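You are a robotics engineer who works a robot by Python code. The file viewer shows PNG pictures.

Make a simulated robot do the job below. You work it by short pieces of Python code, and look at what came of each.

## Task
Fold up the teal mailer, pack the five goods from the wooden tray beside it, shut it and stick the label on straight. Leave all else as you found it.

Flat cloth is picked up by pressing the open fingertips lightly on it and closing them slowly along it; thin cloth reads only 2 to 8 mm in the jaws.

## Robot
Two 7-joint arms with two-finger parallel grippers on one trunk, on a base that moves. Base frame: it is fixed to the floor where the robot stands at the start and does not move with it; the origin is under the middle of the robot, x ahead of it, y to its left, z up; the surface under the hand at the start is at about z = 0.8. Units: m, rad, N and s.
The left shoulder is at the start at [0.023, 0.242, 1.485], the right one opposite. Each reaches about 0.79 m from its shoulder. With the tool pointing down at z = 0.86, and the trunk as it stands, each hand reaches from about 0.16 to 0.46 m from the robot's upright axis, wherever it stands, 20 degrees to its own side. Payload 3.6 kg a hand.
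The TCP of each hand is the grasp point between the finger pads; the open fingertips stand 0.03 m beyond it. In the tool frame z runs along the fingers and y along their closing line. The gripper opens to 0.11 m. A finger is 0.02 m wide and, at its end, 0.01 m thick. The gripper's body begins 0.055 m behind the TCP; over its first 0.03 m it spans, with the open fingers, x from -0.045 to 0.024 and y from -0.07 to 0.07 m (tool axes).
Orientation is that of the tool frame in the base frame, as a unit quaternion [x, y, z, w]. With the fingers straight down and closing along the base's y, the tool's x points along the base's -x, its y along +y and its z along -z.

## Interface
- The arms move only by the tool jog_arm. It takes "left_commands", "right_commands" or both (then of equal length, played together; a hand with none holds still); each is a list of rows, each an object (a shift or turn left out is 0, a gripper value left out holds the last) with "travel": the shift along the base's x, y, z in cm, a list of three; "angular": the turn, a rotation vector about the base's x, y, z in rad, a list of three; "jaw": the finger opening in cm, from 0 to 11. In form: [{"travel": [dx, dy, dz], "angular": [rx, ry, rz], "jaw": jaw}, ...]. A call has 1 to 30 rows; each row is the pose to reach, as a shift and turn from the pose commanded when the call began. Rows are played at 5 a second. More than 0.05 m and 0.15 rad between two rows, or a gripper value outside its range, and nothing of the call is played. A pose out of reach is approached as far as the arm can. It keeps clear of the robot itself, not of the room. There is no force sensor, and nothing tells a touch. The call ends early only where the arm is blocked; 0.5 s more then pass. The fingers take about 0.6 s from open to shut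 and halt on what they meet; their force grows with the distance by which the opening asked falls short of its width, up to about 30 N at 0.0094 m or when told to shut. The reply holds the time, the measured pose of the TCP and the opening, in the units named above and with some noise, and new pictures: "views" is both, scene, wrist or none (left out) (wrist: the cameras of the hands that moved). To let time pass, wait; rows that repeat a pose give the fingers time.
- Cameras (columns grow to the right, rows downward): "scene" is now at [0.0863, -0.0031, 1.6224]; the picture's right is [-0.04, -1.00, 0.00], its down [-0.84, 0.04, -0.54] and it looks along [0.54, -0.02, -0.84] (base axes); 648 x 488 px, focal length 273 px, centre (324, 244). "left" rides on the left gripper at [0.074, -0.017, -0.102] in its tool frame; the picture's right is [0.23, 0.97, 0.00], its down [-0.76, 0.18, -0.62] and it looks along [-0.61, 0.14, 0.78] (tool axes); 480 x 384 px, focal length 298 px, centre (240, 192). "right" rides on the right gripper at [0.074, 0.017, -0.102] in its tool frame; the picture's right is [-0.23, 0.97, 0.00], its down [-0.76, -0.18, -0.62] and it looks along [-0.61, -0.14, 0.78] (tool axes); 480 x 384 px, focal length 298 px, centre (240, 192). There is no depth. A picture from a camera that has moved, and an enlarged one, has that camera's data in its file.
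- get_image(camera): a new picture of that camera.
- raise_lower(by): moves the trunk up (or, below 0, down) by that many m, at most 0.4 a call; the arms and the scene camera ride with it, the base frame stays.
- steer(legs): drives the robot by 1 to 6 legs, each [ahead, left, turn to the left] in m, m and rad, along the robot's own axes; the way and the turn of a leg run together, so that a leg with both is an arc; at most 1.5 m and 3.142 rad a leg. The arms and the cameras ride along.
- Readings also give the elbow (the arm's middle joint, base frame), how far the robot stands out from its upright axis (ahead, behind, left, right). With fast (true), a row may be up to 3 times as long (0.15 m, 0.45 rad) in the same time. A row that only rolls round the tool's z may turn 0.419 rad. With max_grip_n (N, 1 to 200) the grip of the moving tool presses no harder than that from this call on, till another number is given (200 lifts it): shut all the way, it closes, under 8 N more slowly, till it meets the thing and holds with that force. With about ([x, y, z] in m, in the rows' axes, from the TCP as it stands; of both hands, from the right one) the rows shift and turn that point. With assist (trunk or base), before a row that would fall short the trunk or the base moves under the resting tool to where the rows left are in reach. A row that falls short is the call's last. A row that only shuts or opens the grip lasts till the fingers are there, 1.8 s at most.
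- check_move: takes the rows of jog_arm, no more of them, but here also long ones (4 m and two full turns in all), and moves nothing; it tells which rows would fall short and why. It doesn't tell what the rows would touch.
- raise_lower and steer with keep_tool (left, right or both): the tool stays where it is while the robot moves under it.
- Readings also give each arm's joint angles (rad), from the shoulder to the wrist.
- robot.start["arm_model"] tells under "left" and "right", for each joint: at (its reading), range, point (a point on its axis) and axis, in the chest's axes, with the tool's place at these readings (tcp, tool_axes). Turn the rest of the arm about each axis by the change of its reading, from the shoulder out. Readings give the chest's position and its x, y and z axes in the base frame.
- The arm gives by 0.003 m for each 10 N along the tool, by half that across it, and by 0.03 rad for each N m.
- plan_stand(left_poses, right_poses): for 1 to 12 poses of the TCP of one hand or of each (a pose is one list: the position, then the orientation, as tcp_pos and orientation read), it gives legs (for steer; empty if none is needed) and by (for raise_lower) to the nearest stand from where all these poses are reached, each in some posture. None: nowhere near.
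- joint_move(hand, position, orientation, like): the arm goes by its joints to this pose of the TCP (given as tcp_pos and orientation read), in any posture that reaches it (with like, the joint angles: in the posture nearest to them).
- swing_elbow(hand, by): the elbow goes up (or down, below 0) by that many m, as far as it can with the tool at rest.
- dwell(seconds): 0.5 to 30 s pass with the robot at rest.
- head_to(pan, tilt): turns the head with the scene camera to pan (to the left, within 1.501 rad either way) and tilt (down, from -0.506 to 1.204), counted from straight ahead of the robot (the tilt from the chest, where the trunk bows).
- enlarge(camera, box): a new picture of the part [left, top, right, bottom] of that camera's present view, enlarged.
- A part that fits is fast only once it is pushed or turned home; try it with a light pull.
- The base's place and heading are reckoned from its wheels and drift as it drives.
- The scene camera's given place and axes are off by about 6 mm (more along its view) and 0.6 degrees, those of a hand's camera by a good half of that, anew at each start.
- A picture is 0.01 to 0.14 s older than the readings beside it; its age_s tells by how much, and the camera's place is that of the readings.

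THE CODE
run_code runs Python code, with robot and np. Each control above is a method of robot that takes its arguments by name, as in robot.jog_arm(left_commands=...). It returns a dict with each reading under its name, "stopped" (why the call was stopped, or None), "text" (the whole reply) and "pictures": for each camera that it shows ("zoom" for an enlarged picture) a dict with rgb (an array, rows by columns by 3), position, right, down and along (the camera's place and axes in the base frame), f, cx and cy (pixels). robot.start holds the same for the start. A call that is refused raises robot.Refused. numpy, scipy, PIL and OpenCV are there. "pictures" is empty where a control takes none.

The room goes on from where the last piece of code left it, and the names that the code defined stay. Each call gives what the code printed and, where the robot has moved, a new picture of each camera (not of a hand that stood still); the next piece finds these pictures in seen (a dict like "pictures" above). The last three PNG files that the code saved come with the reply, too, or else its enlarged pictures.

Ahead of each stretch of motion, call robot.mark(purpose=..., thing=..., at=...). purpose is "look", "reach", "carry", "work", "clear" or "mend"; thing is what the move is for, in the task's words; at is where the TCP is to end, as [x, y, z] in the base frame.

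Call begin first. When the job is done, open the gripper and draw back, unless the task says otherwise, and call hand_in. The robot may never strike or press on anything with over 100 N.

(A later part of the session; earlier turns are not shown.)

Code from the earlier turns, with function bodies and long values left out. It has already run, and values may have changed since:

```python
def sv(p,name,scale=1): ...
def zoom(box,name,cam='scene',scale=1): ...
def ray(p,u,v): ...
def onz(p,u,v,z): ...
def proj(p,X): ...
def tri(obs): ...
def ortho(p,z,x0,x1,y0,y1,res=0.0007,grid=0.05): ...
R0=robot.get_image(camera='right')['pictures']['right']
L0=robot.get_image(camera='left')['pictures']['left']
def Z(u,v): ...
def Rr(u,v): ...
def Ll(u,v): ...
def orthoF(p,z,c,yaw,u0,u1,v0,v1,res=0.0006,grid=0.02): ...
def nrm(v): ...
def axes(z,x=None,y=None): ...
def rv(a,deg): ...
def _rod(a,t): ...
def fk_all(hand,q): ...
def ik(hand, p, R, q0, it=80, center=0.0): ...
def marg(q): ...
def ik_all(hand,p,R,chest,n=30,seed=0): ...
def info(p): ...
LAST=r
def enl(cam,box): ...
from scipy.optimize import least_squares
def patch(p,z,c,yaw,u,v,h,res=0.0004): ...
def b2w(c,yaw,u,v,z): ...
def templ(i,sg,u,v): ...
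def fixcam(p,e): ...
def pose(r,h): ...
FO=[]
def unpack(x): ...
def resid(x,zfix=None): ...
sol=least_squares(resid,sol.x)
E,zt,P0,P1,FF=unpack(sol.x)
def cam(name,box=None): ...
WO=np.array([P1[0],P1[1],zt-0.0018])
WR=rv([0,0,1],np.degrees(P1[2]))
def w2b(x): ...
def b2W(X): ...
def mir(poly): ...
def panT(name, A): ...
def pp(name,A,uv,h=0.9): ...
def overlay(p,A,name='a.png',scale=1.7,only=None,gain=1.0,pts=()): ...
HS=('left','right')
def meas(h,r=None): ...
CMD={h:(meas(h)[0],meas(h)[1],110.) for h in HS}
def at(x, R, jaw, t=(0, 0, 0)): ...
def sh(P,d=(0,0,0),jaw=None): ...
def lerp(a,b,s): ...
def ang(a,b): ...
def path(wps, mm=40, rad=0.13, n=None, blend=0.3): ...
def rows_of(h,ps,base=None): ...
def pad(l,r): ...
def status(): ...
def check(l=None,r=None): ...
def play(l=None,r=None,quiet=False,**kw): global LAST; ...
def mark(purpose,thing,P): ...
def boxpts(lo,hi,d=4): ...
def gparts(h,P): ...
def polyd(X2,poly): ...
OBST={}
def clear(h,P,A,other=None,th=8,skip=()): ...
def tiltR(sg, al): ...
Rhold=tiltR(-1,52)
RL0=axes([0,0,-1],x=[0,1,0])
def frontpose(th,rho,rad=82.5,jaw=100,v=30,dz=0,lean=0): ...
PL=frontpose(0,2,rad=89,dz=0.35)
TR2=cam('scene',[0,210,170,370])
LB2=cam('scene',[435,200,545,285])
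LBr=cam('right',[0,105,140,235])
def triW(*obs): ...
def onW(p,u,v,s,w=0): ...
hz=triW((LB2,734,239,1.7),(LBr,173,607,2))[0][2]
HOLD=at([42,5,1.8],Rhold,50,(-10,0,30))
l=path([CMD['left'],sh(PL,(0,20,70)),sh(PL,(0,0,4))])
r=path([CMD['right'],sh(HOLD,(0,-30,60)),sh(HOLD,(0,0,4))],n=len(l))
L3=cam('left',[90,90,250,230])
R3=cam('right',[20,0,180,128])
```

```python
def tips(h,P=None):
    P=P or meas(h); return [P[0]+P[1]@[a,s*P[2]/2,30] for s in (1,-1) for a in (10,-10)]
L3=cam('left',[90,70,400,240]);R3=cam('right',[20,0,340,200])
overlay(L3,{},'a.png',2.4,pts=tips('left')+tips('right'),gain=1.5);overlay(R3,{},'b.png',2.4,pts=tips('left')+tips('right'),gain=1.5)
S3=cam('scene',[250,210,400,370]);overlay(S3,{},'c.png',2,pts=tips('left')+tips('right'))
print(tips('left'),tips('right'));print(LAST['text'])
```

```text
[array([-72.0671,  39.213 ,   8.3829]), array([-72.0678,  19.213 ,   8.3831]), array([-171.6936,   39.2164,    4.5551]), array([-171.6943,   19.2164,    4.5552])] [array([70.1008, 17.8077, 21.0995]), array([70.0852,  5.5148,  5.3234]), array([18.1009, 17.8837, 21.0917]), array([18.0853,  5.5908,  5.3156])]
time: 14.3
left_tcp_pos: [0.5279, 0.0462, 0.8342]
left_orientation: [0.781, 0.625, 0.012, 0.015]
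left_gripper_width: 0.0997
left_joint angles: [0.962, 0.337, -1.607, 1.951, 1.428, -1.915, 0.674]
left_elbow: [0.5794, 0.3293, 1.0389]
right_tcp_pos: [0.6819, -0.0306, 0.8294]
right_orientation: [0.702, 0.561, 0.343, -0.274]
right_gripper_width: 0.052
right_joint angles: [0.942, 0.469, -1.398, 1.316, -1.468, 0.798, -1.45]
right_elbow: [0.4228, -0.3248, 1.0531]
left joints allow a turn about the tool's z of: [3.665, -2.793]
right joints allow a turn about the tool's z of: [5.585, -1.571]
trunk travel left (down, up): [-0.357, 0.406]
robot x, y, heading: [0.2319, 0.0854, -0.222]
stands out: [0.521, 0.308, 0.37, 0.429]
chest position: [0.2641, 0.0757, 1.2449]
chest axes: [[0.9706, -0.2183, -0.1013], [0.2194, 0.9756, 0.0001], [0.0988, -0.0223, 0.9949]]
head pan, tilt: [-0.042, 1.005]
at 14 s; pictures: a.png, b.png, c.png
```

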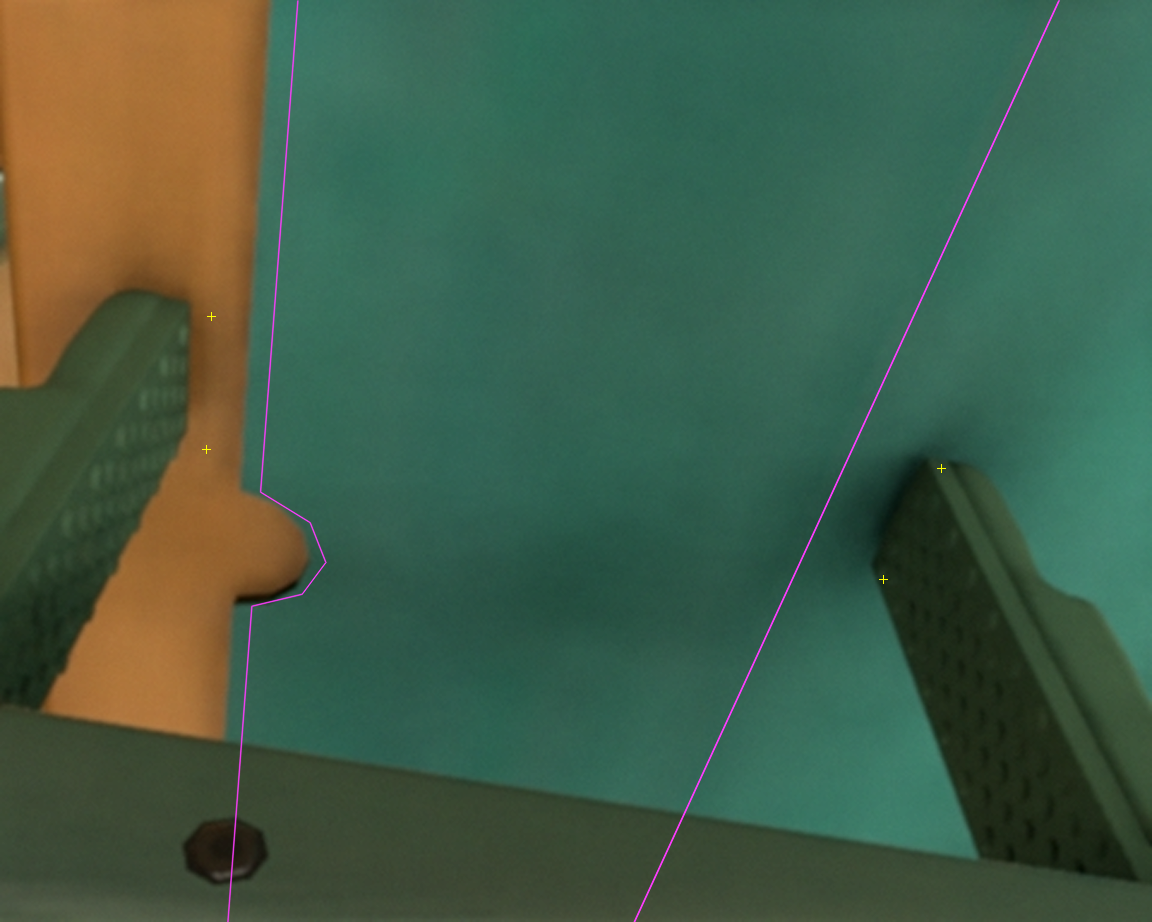

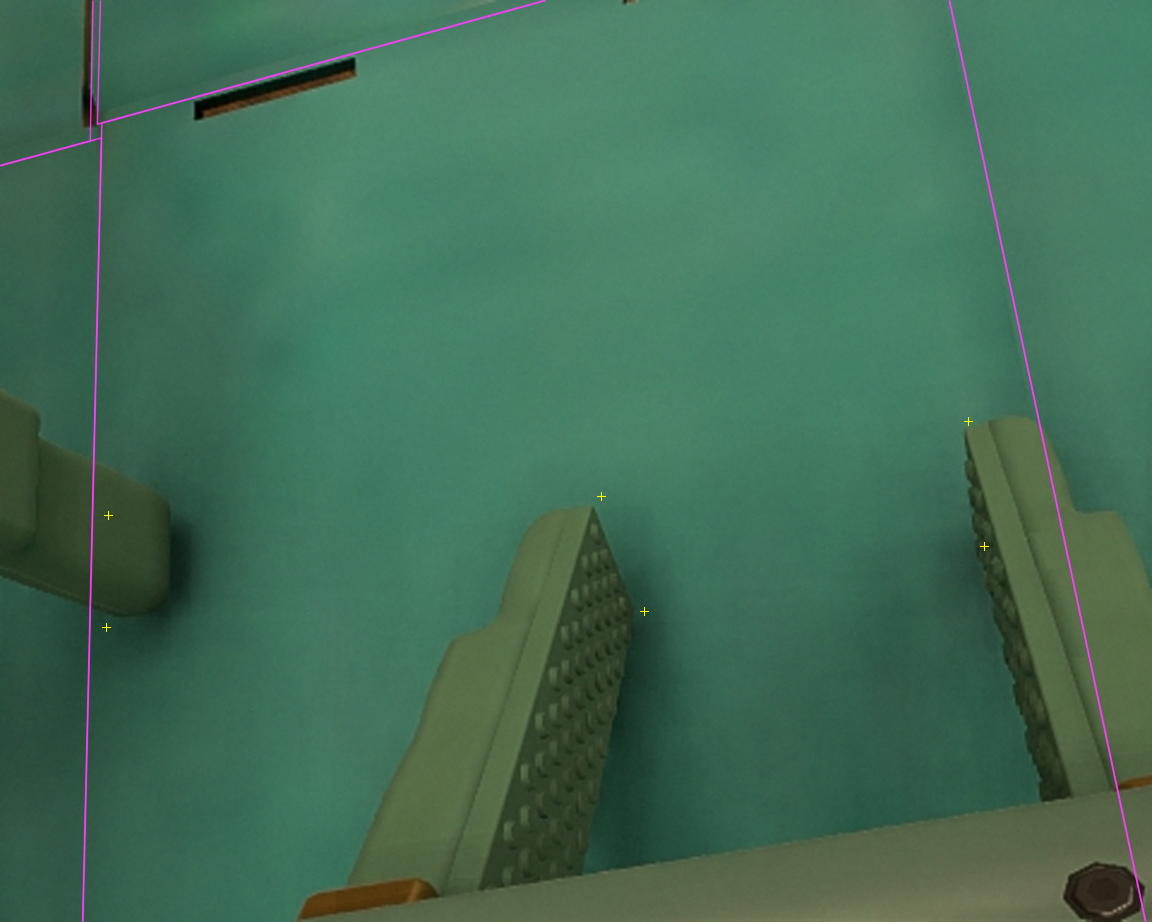

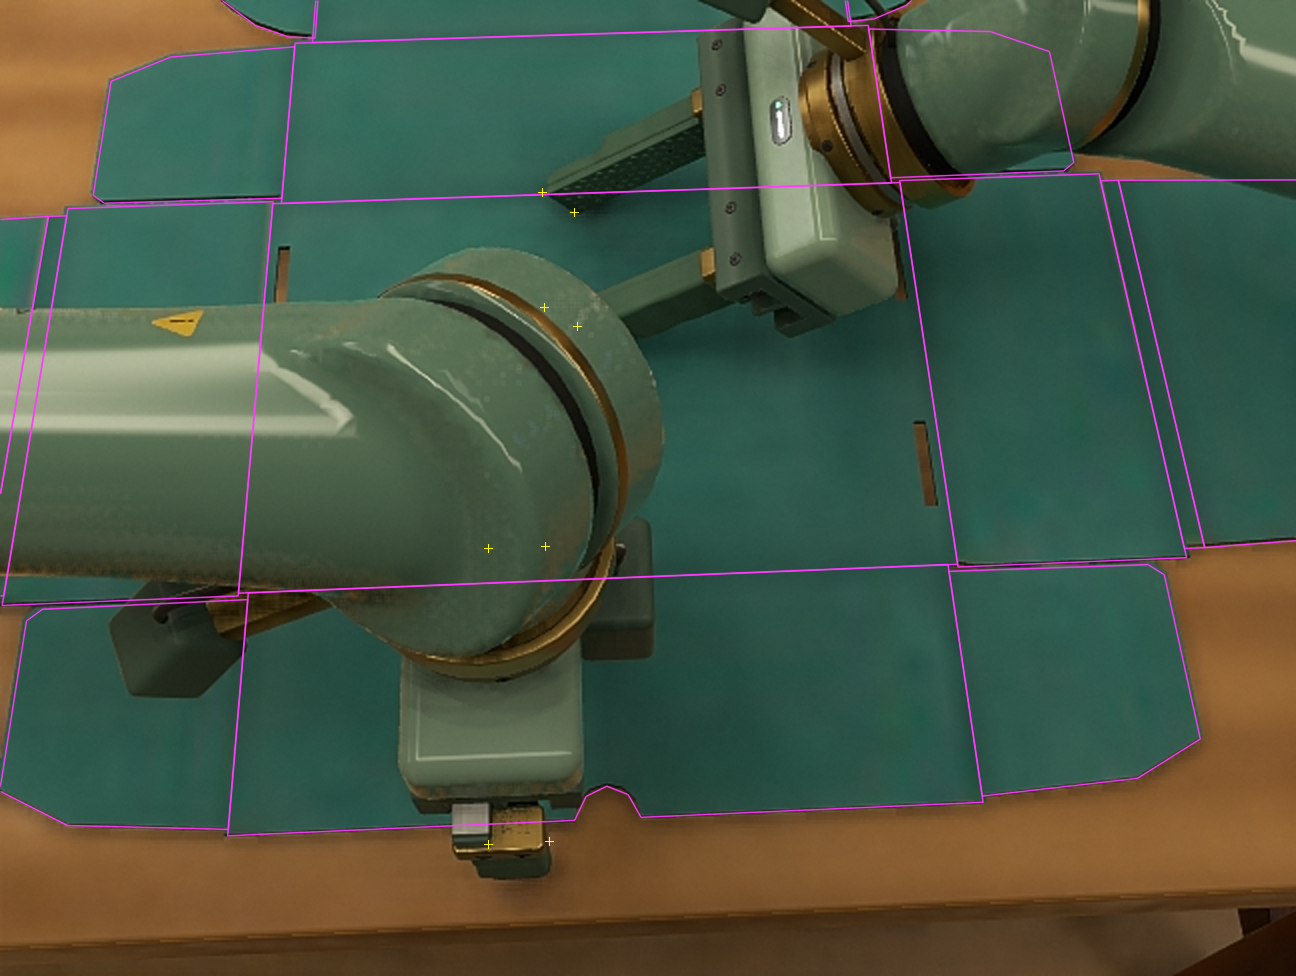

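```python
def camintool(p,r,h):
    P,R=pose(r,h);B=np.column_stack([p['right'],p['down'],p['along']]);return (R.T@(p['position']-P)*1e3).round(2),(R.T@B).round(4).T
print(camintool(L0,robot.start,'left'));print(camintool(robot.start['pictures']['left'],robot.start,'left'))
for k in range(2):
    p=robot.get_image(camera='left')['pictures']['left'];print(camintool(p,LAST,'left'))
print(camintool(R0,robot.start,'right'))
p=robot.get_image(camera='right')['pictures']['right'];print(camintool(p,LAST,'right'))
for p,c,X,px in FO: print(c,proj(fixcam(p,E[c]),X)-px)
print({k:v for k,v in L3.items() if k!='rgb'})
```

```text
(array([  73.8,  -16.7, -102.4]), array([[ 0.227 ,  0.9739,  0.0005],
       [-0.7603,  0.1776, -0.6248],
       [-0.6085,  0.1414,  0.7807]]))
(array([  73.8,  -16.7, -102.4]), array([[ 0.227 ,  0.9739,  0.0005],
       [-0.7603,  0.1776, -0.6248],
       [-0.6085,  0.1414,  0.7807]]))
(array([  74.88,  -19.12, -100.71]), array([[ 0.227 ,  0.9739,  0.002 ],
       [-0.7596,  0.1784, -0.6255],
       [-0.6095,  0.1404,  0.7803]]))
(array([  74.88,  -19.12, -100.71]), array([[ 0.227 ,  0.9739,  0.002 ],
       [-0.7596,  0.1784, -0.6255],
       [-0.6095,  0.1404,  0.7803]]))
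(array([  74. ,   17.3, -102. ]), array([[-0.227 ,  0.9739,  0.0004],
       [-0.7617, -0.1773, -0.6232],
       [-0.6068, -0.1418,  0.7821]]))
(array([  73.13,   16.23, -101.86]), array([[-0.2262,  0.9741,  0.002 ],
       [-0.7628, -0.1757, -0.6222],
       [-0.6058, -0.1422,  0.7828]]))
r [-0.3438 -0.4955]
r [-0.473  -0.0147]
r [-0.1913 -0.3146]
r [0.5295 0.7901]
l [ 0.2177 -0.5932]
l [0.1024 0.8119]
l [ 0.1384 -0.9551]
l [-0.6235  0.3208]
{'position': array([0.5214, 0.1278, 0.9348]), 'right': array([0.9994, 0.0068, 0.0349]), 'down': array([-0.0168, -0.7749,  0.6318]), 'along': array([ 0.0313, -0.632 , -0.7743]), 'f': 461.4, 'cx': 232.3, 'cy': 249.3, 'age_s': 0.054}
at 14 s; pictures: none, as the robot has not moved
```

```python
mark('reach','teal mailer: front wall and base',PL)
play([sh(PL,(0,0,1.5)),sh(PL,(0,0,-0.3))],[sh(HOLD,(0,0,1)),sh(HOLD,(0,0,-2))])
for h in HS:
    p=robot.get_image(camera=h)['pictures'][h];print(h,camintool(p,LAST,h)[0],p['age_s'])
print(tips('left'),tips('right'))
```

```text
left tcp [-122.7   28.4   34.1] err [-0.66 -1.64  2.37] rot [-0.03  0.12 -0.09] jaw 99.6/100.0 q [ 0.96  0.34 -1.61  1.94  1.43 -1.91  0.66] elb [-136.  319.  242.]
right tcp [ 42.9 -12.5  30.8] err [ 0.85 -0.06  4.7 ] rot [ 0.99 -0.09 -0.08] jaw 50.3/50.0 q [ 0.93  0.46 -1.39  1.31 -1.45  0.8  -1.48] elb [-149. -355.  255.]
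left [  75.65  -18.24 -101.1 ] 0.034
right [  74.73   16.54 -100.35] 0.048
[array([-71.9646,  38.2601,   5.7905]), array([-71.9967,  18.2601,   5.8025]), array([-171.5108,   38.4179,    2.5237]), array([-171.543 ,   18.4179,    2.5358])] [array([68.0623, 17.3969, 20.8145]), array([68.0693,  5.3589,  4.843 ]), array([17.7624, 17.4704, 20.7371]), array([17.7694,  5.4324,  4.7657])]
at 15 s; pictures: scene
```

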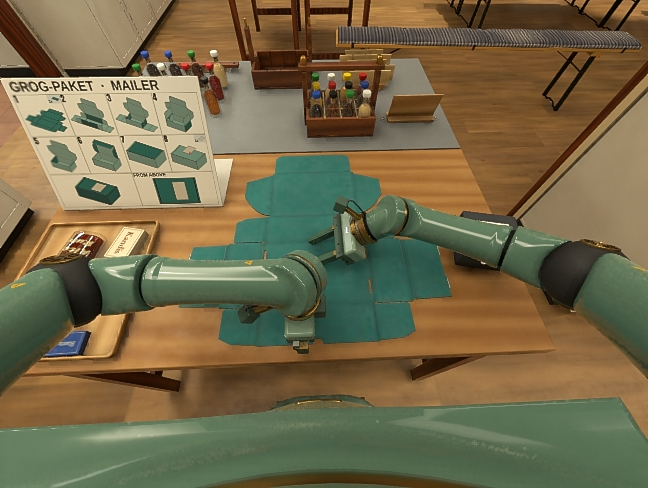

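```python
def setW(o,yaw):
    global WO,WR
    old={h:(w2b(CMD[h][0]),WR@CMD[h][1],CMD[h][2]) for h in HS}
    WO=np.array(o,float);WR=rv([0,0,1],np.degrees(yaw))
    for h in HS: CMD[h]=(b2W(old[h][0]),WR.T@old[h][1],old[h][2])
sol=least_squares(resid,sol.x,kwargs={'zfix':0.8018});E,zt,P0,P1,FF=unpack(sol.x);print(E,zt,P1,FF[:4]*1e3,np.sqrt(np.mean(sol.fun**2)))
ECAM={'scene':E['s'],'right':E['r'],'left':E['l']}
setW([P1[0],P1[1],0.800],P1[2])
HOLD=sh(CMD['right'],(0,0,-3.5))
P1_=frontpose(0,3,rad=84,dz=-0.8);P2_=sh(P1_,jaw=80)
mark('work','teal mailer: front wall',P2_)
play([lerp(CMD['left'],P1_,0.5),P1_,P2_,P2_,P2_],[HOLD],max_grip_n=3)
print(tips('left'),tips('right'))
for h in HS:
    p=robot.get_image(camera=h)['pictures'][h];print(h,camintool(p,LAST,h)[0],p['age_s'])
L3=cam('left',[90,70,400,240]);overlay(L3,{},'a.png',2.4,pts=tips('left'),gain=1.5)
```

```text
{'s': array([ 0.0004, -0.0007,  0.0079, -0.0025,  0.0055, -0.0019]), 'r': array([-0.0004,  0.0006, -0.005 , -0.0024,  0.0062, -0.0039]), 'l': array([-0.0002, -0.0022, -0.0033, -0.0006, -0.0027,  0.0004])} 0.8015814697143396 [ 0.6408 -0.009  -0.2213] [[-42.8383 122.0847]
 [ 42.8421 121.9822]
 [-76.5062 298.4913]
 [ 76.1386 298.3585]] 0.5279591295986615
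left tcp [-121.1   30.1   32. ] err [-3.42  0.1   0.22] rot [-0.19  0.37 -0.24] jaw 89.1/80.0 q [ 0.96  0.34 -1.61  1.94  1.42 -1.91  0.66] elb [-136.  319.  243.]
right tcp [ 43.5 -12.6  28.5] err [ 0.76 -0.08  8.1 ] rot [ 1.18 -0.1  -0.01] jaw 50.3/50.0 q [ 0.93  0.46 -1.38  1.3  -1.44  0.8  -1.49] elb [-146. -352.  248.]
[array([-75.1339,  39.8116,   4.0435]), array([-75.2169,  19.8119,   4.1103]), array([-164.1393,   40.1674,   -0.0467]), array([-164.2223,   20.1677,    0.0201])] [array([68.6991, 17.3927, 18.5708]), array([68.7297,  5.4061,  2.5608]), array([18.3992, 17.3864, 18.4795]), array([18.4298,  5.3998,  2.4695])]
left [  73.95  -18.16 -101.09] 0.035
right [  74.48   17.12 -100.69] 0.031
at 23 s; pictures: scene, left, a.png
```

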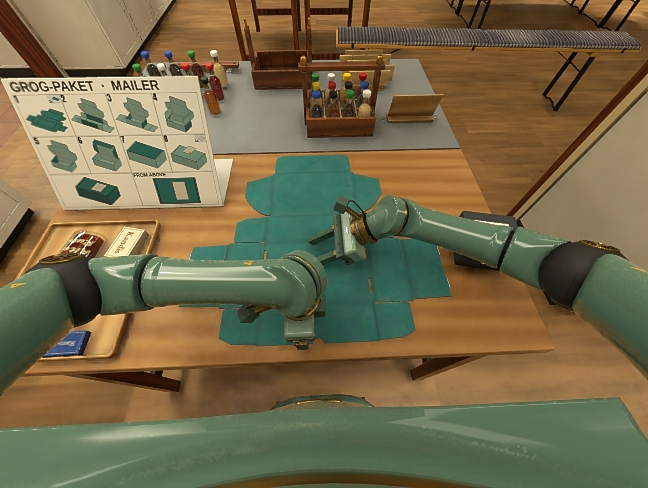

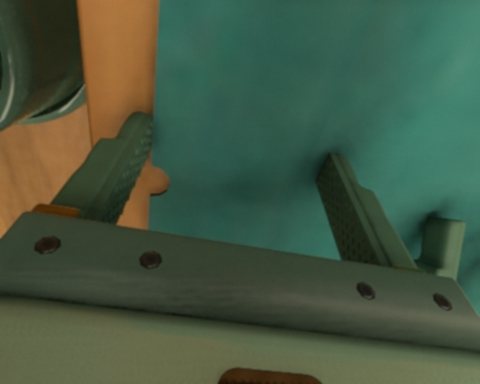

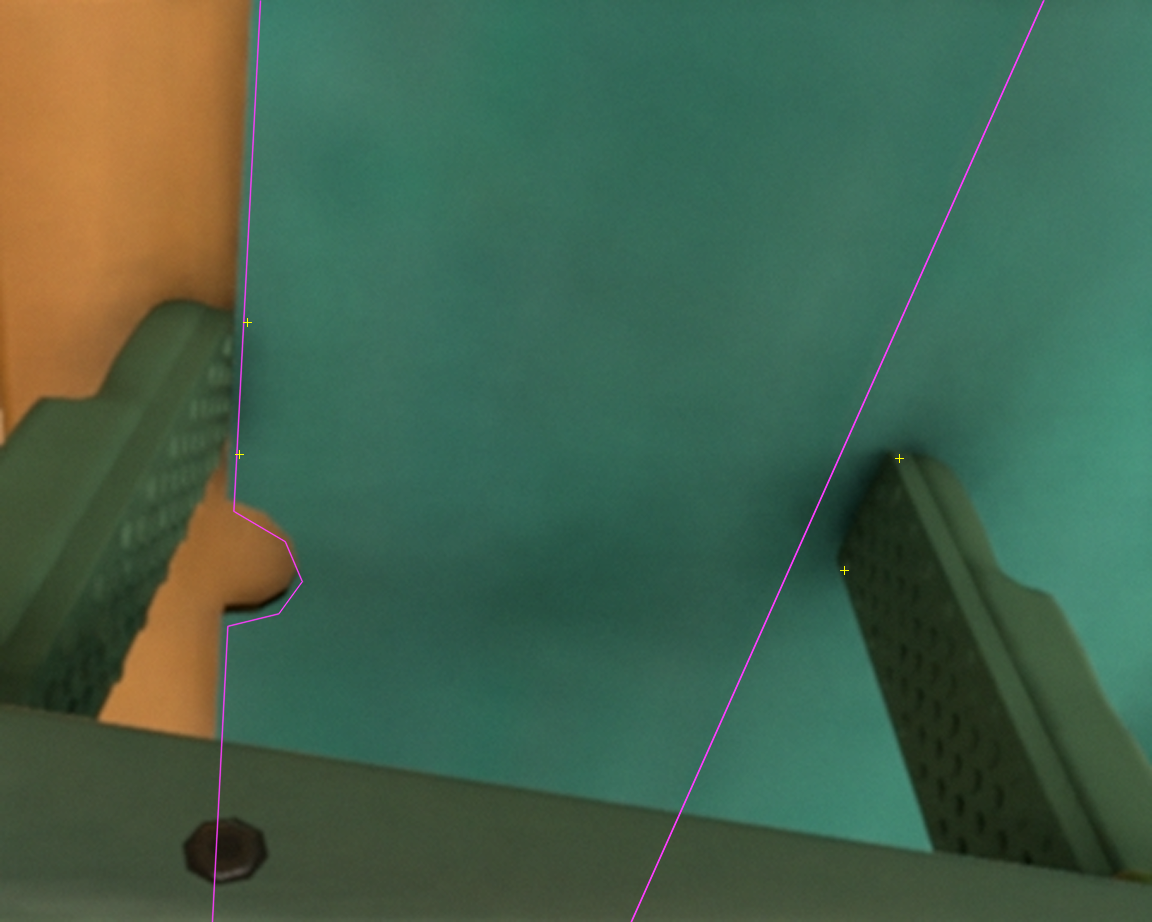

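```python
def fp(th,rho,rad=84,dz=-0.8,cj=80,jaw=100,**k): return sh(frontpose(th,rho,rad,jaw,dz=dz,**k),jaw=cj)
l=[fp(1.5,4),fp(4,6),fp(8,9),fp(13,13),fp(19,17),fp(26,21,83.5),fp(34,25,83),fp(42,28,82)]
print(clear('left',l[-1],{'F':45},CMD['right']))
mark('work','teal mailer: front wall',l[-1])
play(l)
print(tips('left'))
```

```text
{'f-|F': -0.0}
left tcp [-120.4   30.4   91.3] err [ -7.54   0.44 -12.73] rot [-0.01  3.92 -0.11] jaw 79.2/80.0 q [ 0.17  0.1  -0.97  2.2   0.7  -2.46  0.26] elb [-328.  249.  128.]
right tcp [ 43.6 -12.5  28.4] err [0.83 0.04 8.  ] rot [ 1.18 -0.1  -0.01] jaw 50.3/50.0 q [ 0.93  0.46 -1.38  1.3  -1.45  0.8  -1.48] elb [-148. -355.  250.]
[array([-72.0025,  40.3461,  80.0632]), array([-72.0421,  20.3462,  80.0676]), array([-144.3118,   40.4819,   47.7525]), array([-144.3514,   20.482 ,   47.7569])]
at 27 s; pictures: scene, left
```

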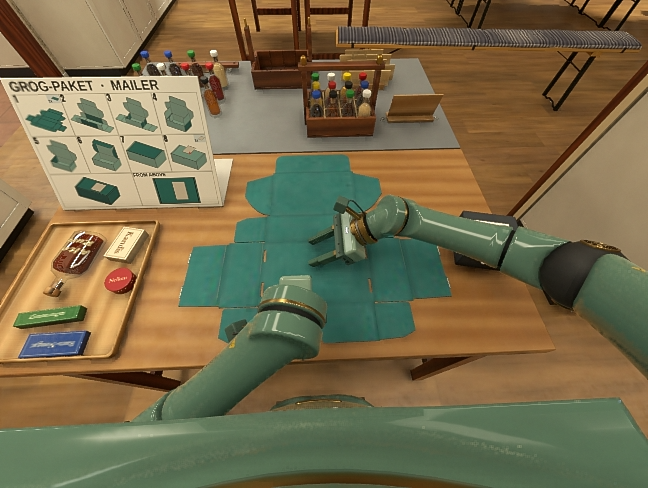

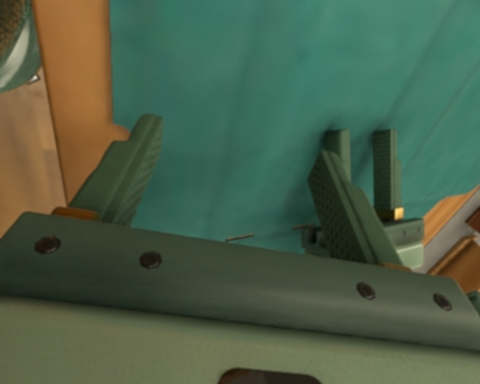

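```python
print(LAST['text'])
S4=cam('scene',[200,230,430,360]);overlay(S4,{},'a.png',2)
L4=cam('left');overlay(L4,{},'b.png',2.4,pts=tips('left'))
R4=cam('right');overlay(R4,{},'c.png',2.4,pts=tips('left'))
p=robot.get_image(camera='left')['pictures']['left'];print(camintool(p,LAST,'left'))
```

```text
time: 26.6
left_tcp_pos: [0.53, 0.0471, 0.8913]
left_orientation: [0.764, 0.61, 0.13, 0.163]
left_gripper_width: 0.0792
left_joint angles: [0.166, 0.099, -0.972, 2.204, 0.703, -2.461, 0.255]
left_elbow: [0.3754, 0.3056, 0.9282]
left hand out of reach, approached as far as the arm can: row 7 (row 7: the arm would meet the robot's body; short by 0.004 m and 0.017 rad)
right_tcp_pos: [0.6806, -0.0308, 0.8284]
right_orientation: [0.698, 0.559, 0.35, -0.279]
right_gripper_width: 0.0503
right_joint angles: [0.93, 0.464, -1.382, 1.302, -1.447, 0.803, -1.485]
right_elbow: [0.419, -0.3227, 1.05]
left joints allow a turn about the tool's z of: [0.175, 0.0]
trunk travel left (down, up): [-0.357, 0.406]
robot x, y, heading: [0.2319, 0.0853, -0.222]
stands out: [0.521, 0.308, 0.326, 0.428]
chest position: [0.2643, 0.0766, 1.2432]
chest axes: [[0.9707, -0.2183, -0.1006], [0.2194, 0.9756, 0.0001], [0.0981, -0.0221, 0.9949]]
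head pan, tilt: [-0.042, 1.005]
(array([  74.07,  -18.19, -101.57]), array([[ 0.2302,  0.9731, -0.0002],
       [-0.7614,  0.18  , -0.6227],
       [-0.6059,  0.1435,  0.7825]]))
at 27 s; pictures: a.png, b.png, c.png
```

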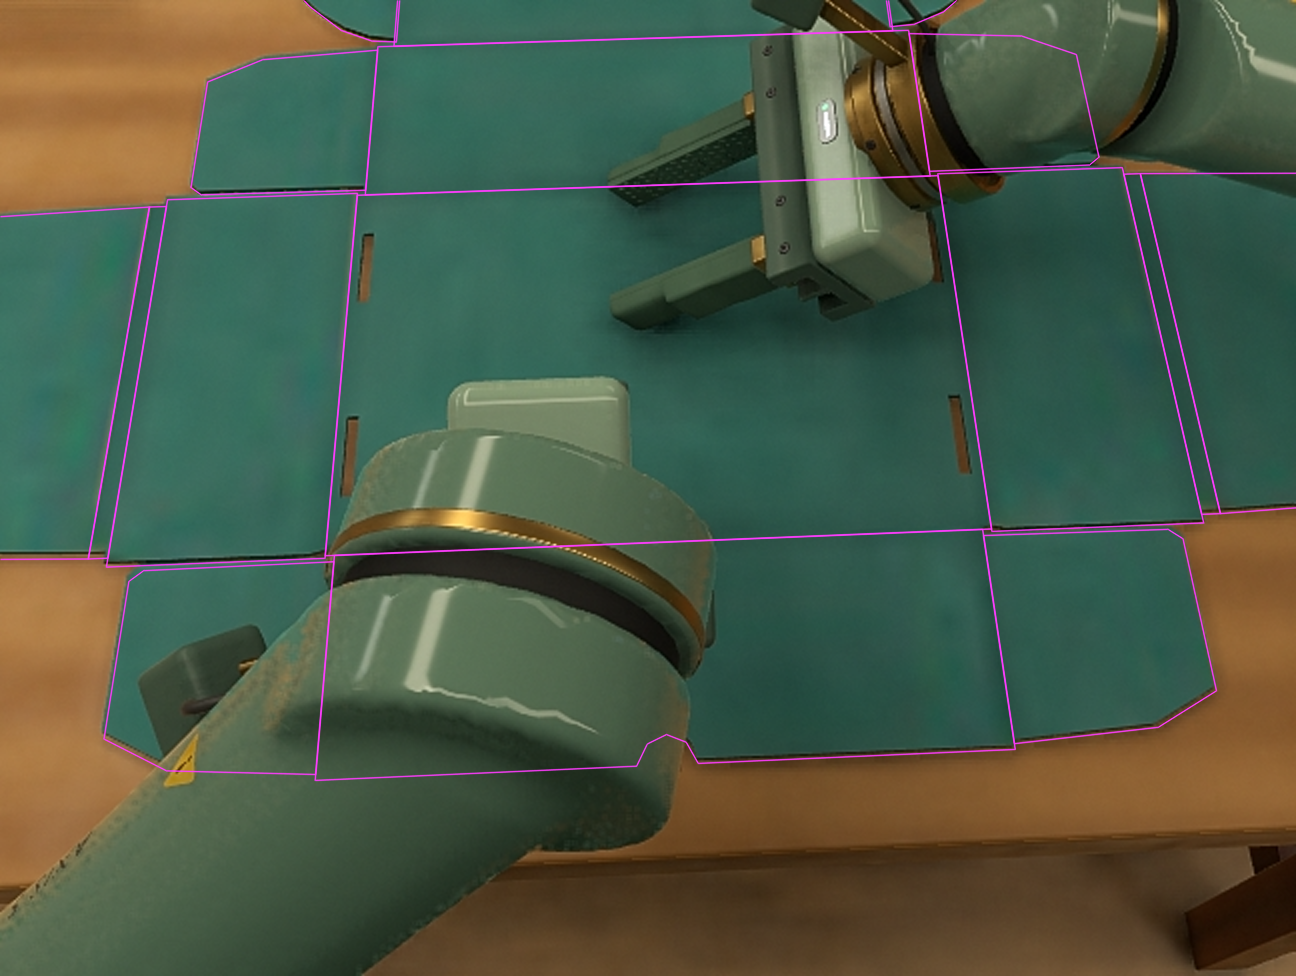

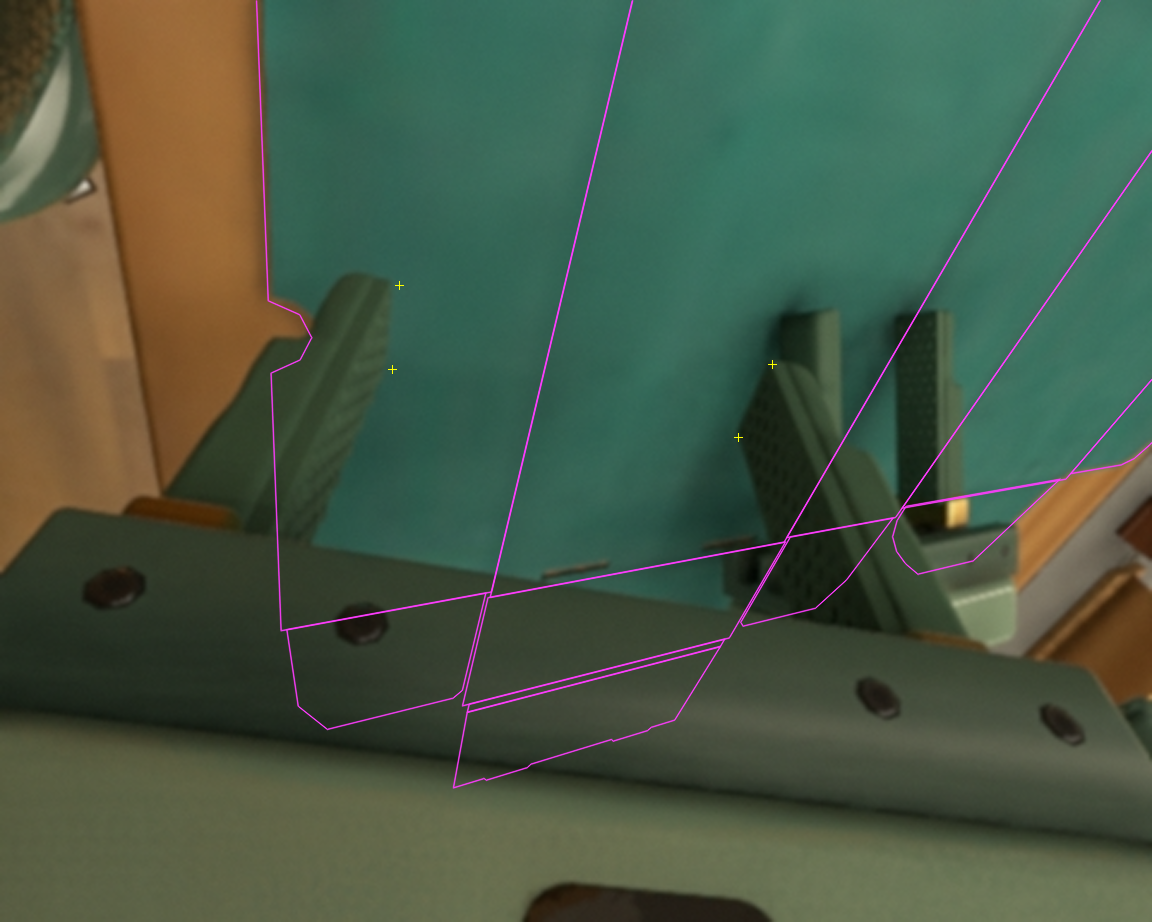

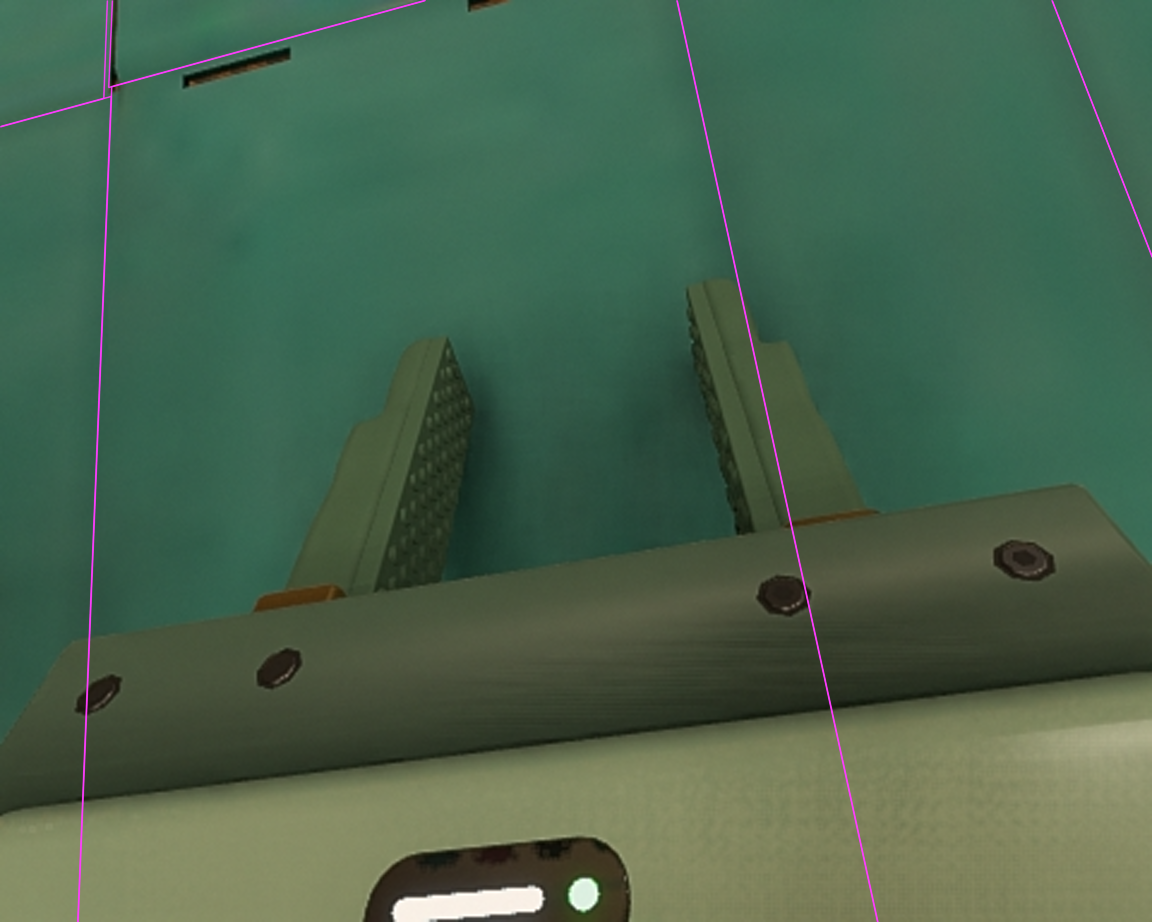

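```python
def play(l=None,r=None,quiet=False,pre=True,**kw):
    global LAST
    if pre:
        import io,contextlib
        with contextlib.redirect_stdout(io.StringIO()): t=check(l,r)
        if 'every row is in reach' not in t: print('NOT PLAYED:',t);return False
    l,r,n=pad(l,r);k=int(np.ceil(n/30));m=int(np.ceil(n/k));ok=True
    for i in range(0,n,m):
        a=dict(kw)
        if l: a['left_commands']=rows_of('left',l[i:i+m])
        if r: a['right_commands']=rows_of('right',r[i:i+m])
        LAST=robot.jog_arm(**a)
        known=('time','left_','right_','trunk travel','robot x','stands out','chest ','head pan','left joints allow','right joints allow')
        extra=[x for x in LAST['text'].split('\n') if x and not x.startswith(known)]
        bad=LAST['stopped'] or any('reach' in x or 'short' in x or 'block' in x for x in extra)
        if extra or LAST['stopped']: print('!!',LAST['stopped'],extra)
        for h,x in (('left',l),('right',r)):
            if x: CMD[h]=x[i:i+m][-1]
        if bad:
            status()
            for h,x in (('left',l),('right',r)):
                if x: CMD[h]=meas(h)[:2]+(CMD[h][2],)
            ok=False;break
    if ok and not quiet: status()
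    return ok
CMD['left']=meas('left')[:2]+(80.,)
def basepose(r=None):
    x,y,a=(r or LAST)['robot x, y, heading'];return np.array([x,y,0.]),rv([0,0,1],np.degrees(a))
def steer(legs,**kw):
    global LAST
    t0,R0_=basepose();LAST=robot.steer(legs=legs,**kw);t1,R1_=basepose();D=R1_@R0_.T
    for h in HS:
        if kw.get('keep_tool') in (h,'both'): continue
        c=CMD[h];CMD[h]=(b2W(t1+D@(w2b(c[0])-t0)),WR.T@D@WR@c[1],c[2])
    print(LAST['stopped'],'base',b2W(t1)[:2].round(1),LAST['robot x, y, heading']);status()
print('table edge',onW(S4,300,882,2),onW(S4,1100,837,2))
mark('mend','teal mailer: draw it over the table edge',sh(CMD['right'],(-70,0,0)))
steer([[-0.07,0,0]])
S5=cam('scene',[170,145,465,360]);overlay(S5,{'u':-70},'a.png',2)
```

```text
table edge [-197.6  127.4    0. ] [-195.  -150.3    0. ]
None base [-490.8    1.3] [0.1623, 0.1, -0.219]
left tcp [-188.8   30.5   90. ] err [ 2.83  0.13 -1.3 ] rot [-0.04  0.17 -0.09] jaw 79.2/80.0 q [ 0.17  0.1  -0.97  2.2   0.7  -2.46  0.26] elb [-399.  250.  132.]
right tcp [-25.2 -12.1  29. ] err [3.15 0.   8.6 ] rot [ 1.29 -0.13 -0.29] jaw 50.3/50.0 q [ 0.93  0.46 -1.38  1.3  -1.45  0.8  -1.48] elb [-217. -354.  252.]
at 28 s; pictures: scene, right, left, a.png
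```

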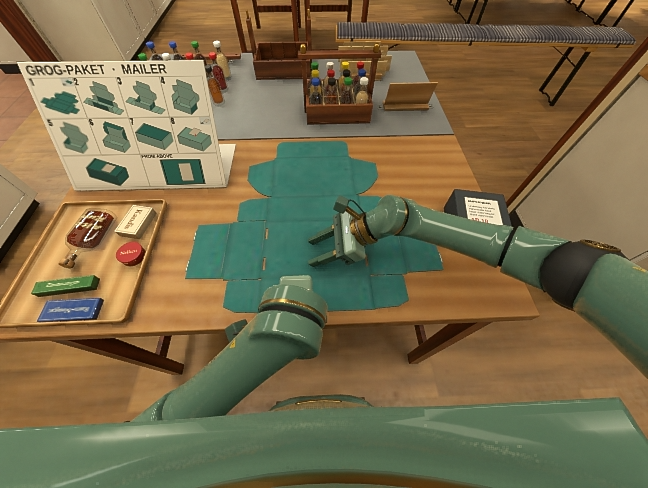

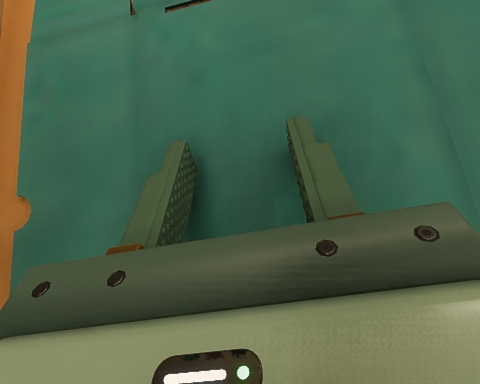

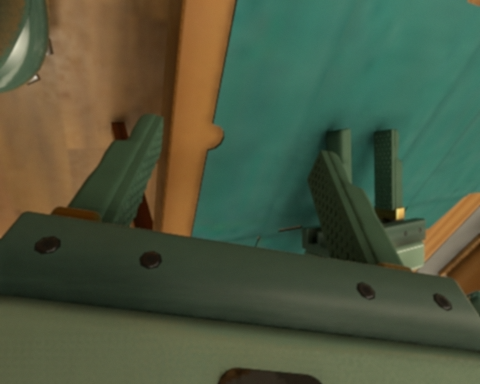

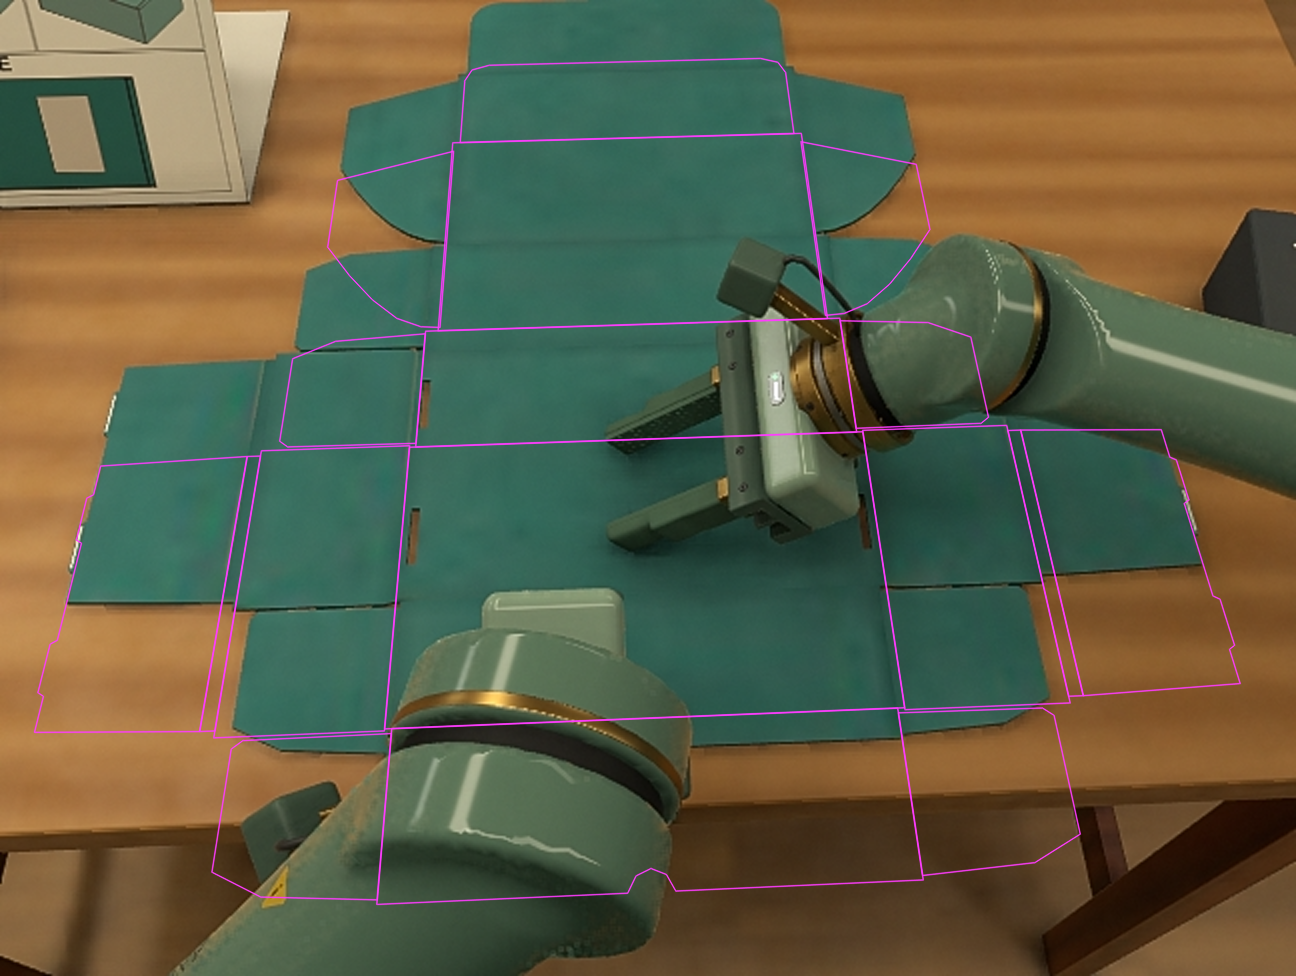

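```python
def fit(A,keys,obs,prior=None):
    A=dict(A)
    def f(x):
        B=dict(A);B.update(zip(keys,x));r=[]
        for p,a,b,s,pan,uv in obs:
            X=w2b(pp(pan,B,uv,1.5));r+=list((proj(p,X)-np.array([a,b])/s)/p['f']*np.linalg.norm(X-p['position'])*1e3)
        return np.r_[r,(x-x0)*0.01]
    x0=np.array([A.get(k,0.) for k in keys],float);s=least_squares(f,x0);A.update({k:round(float(v),1) for k,v in zip(keys,s.x)})
    print({k:A[k] for k in keys},'res mm',s.fun[:-len(keys)].round(1));return A
A=fit({},['u','v','yaw'],[(S5,67,603,2,'iL',(-76.5,298.6)),(S5,126,368,2,'iL',(76.5,298.6)),(S5,1201,564,2,'iR',(-76.5,-298.6)),(S5,348,109,2,'dL',(291.5,190.5)),(S5,904,96,2,'dR',(291.5,-190.5)),(S5,1048,699,2,'eFR',(-147,-201.5))])
Rp=rv([0,1,0],3)@RL0
def pull(sg,u,w): return at([u,sg*255+A['v'],w],Rp,100,(0,50,30))
u0=A['u']+78+9
l=path([CMD['left'],pull(1,u0-30,70),pull(1,u0,30),pull(1,u0,-0.5)],mm=35);r=path([CMD['right'],sh(CMD['right'],(0,-15,45)),pull(-1,u0,60),pull(-1,u0,-0.5)],n=len(l))
check(l,r)
for a,b in zip(l,r): print(clear('left',a,A,b),clear('right',b,A))
```

```text
{'u': -2.8, 'v': 0.2, 'yaw': -0.2} res mm [-0.6  1.   0.  -0.9  0.5  0.7  1.1 -0.4 -1.2 -0.6  0.2 -0.3]
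check 11 rows: every row is in reach
{} {}
{} {}
{} {}
{} {}
{} {}
{} {}
{} {}
{} {}
{} {}
{} {}
{'f+|iL': 6.9, 'f-|iL': 2.9, 'f+|table': -1.0, 'f-|table': 4.7} {'f-|iR': 2.9, 'f+|table': -1.0, 'f-|table': 4.7}
at 28 s; pictures: scene
```

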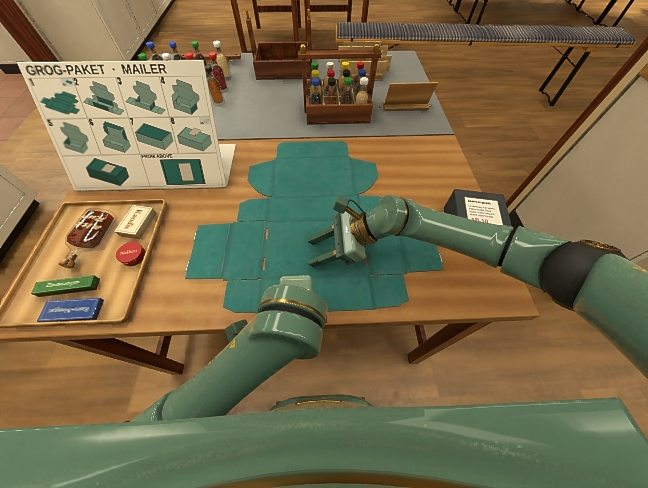

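```python
def resync(*hs):
    for h in hs: CMD[h]=meas(h)[:2]+(CMD[h][2],)
resync('left')
l=path([CMD['left'],pull(1,u0-30,70),pull(1,u0,30),pull(1,u0,4)],mm=35);r=path([CMD['right'],sh(CMD['right'],(0,-15,45)),pull(-1,u0,60),pull(-1,u0,4)],n=len(l))
mark('reach','teal mailer: side flaps rear edges',l[-1])
if play(l,r,max_grip_n=200):
    resync('left','right');print(tips('left'),tips('right'))
    us=[u0-1,u0-7,u0-14,u0-26,u0-42,u0-58,u0-69,u0-73]
    l=[pull(1,u,-0.3) for u in us];r=[pull(-1,u,-0.3) for u in us]
    mark('carry','teal mailer: draw it over the table edge',l[-1])
    play(l,r)
S5=cam('scene',[170,145,465,360]);overlay(S5,dict(A,u=A['u']-64),'a.png',2)
```

```text
left tcp [ 35.4 255.3  39. ] err [-0.42  0.13  2.42] rot [-0.11  0.17 -0.07] jaw 100.2/100.0 q [ 0.74  0.3  -0.44  1.21  1.28 -2.2  -0.51] elb [-234.  322.  214.]
right tcp [  37.5 -255.    45.1] err [ 1.64 -0.16  8.52] rot [ 1.12  0.06 -0.26] jaw 100.4/100.0 q [ 1.43  0.6  -1.86  1.23 -1.96  1.34 -1.3 ] elb [-173. -394.  366.]
[array([ 83.7989, 265.2139,   6.2583]), array([ 83.7747, 245.214 ,   6.2964]), array([-16.2479, 265.3456,  11.7954]), array([-16.2721, 245.3456,  11.8335])] [array([  86.0543, -244.5446,   12.6626]), array([  85.9624, -264.5405,   12.2715]), array([ -14.2017, -244.1886,   18.0257]), array([ -14.2936, -264.1845,   17.6346])]
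left tcp [-36.7 254.5  32.7] err [ 0.51 -0.71  0.42] rot [ 0.07 -0.71 -0.07] jaw 100.6/100.0 q [ 0.5   0.4  -0.42  1.6   1.4  -2.32 -0.3 ] elb [-299.  353.  183.]
right tcp [ -35.5 -255.4   32.1] err [ 1.66 -0.59 -0.18] rot [-0.03 -0.48  0.18] jaw 100.6/100.0 q [ 1.41  0.76 -1.91  1.59 -2.12  1.28 -1.03] elb [-199. -434.  369.]
at 33 s; pictures: scene, right, left, a.png
```

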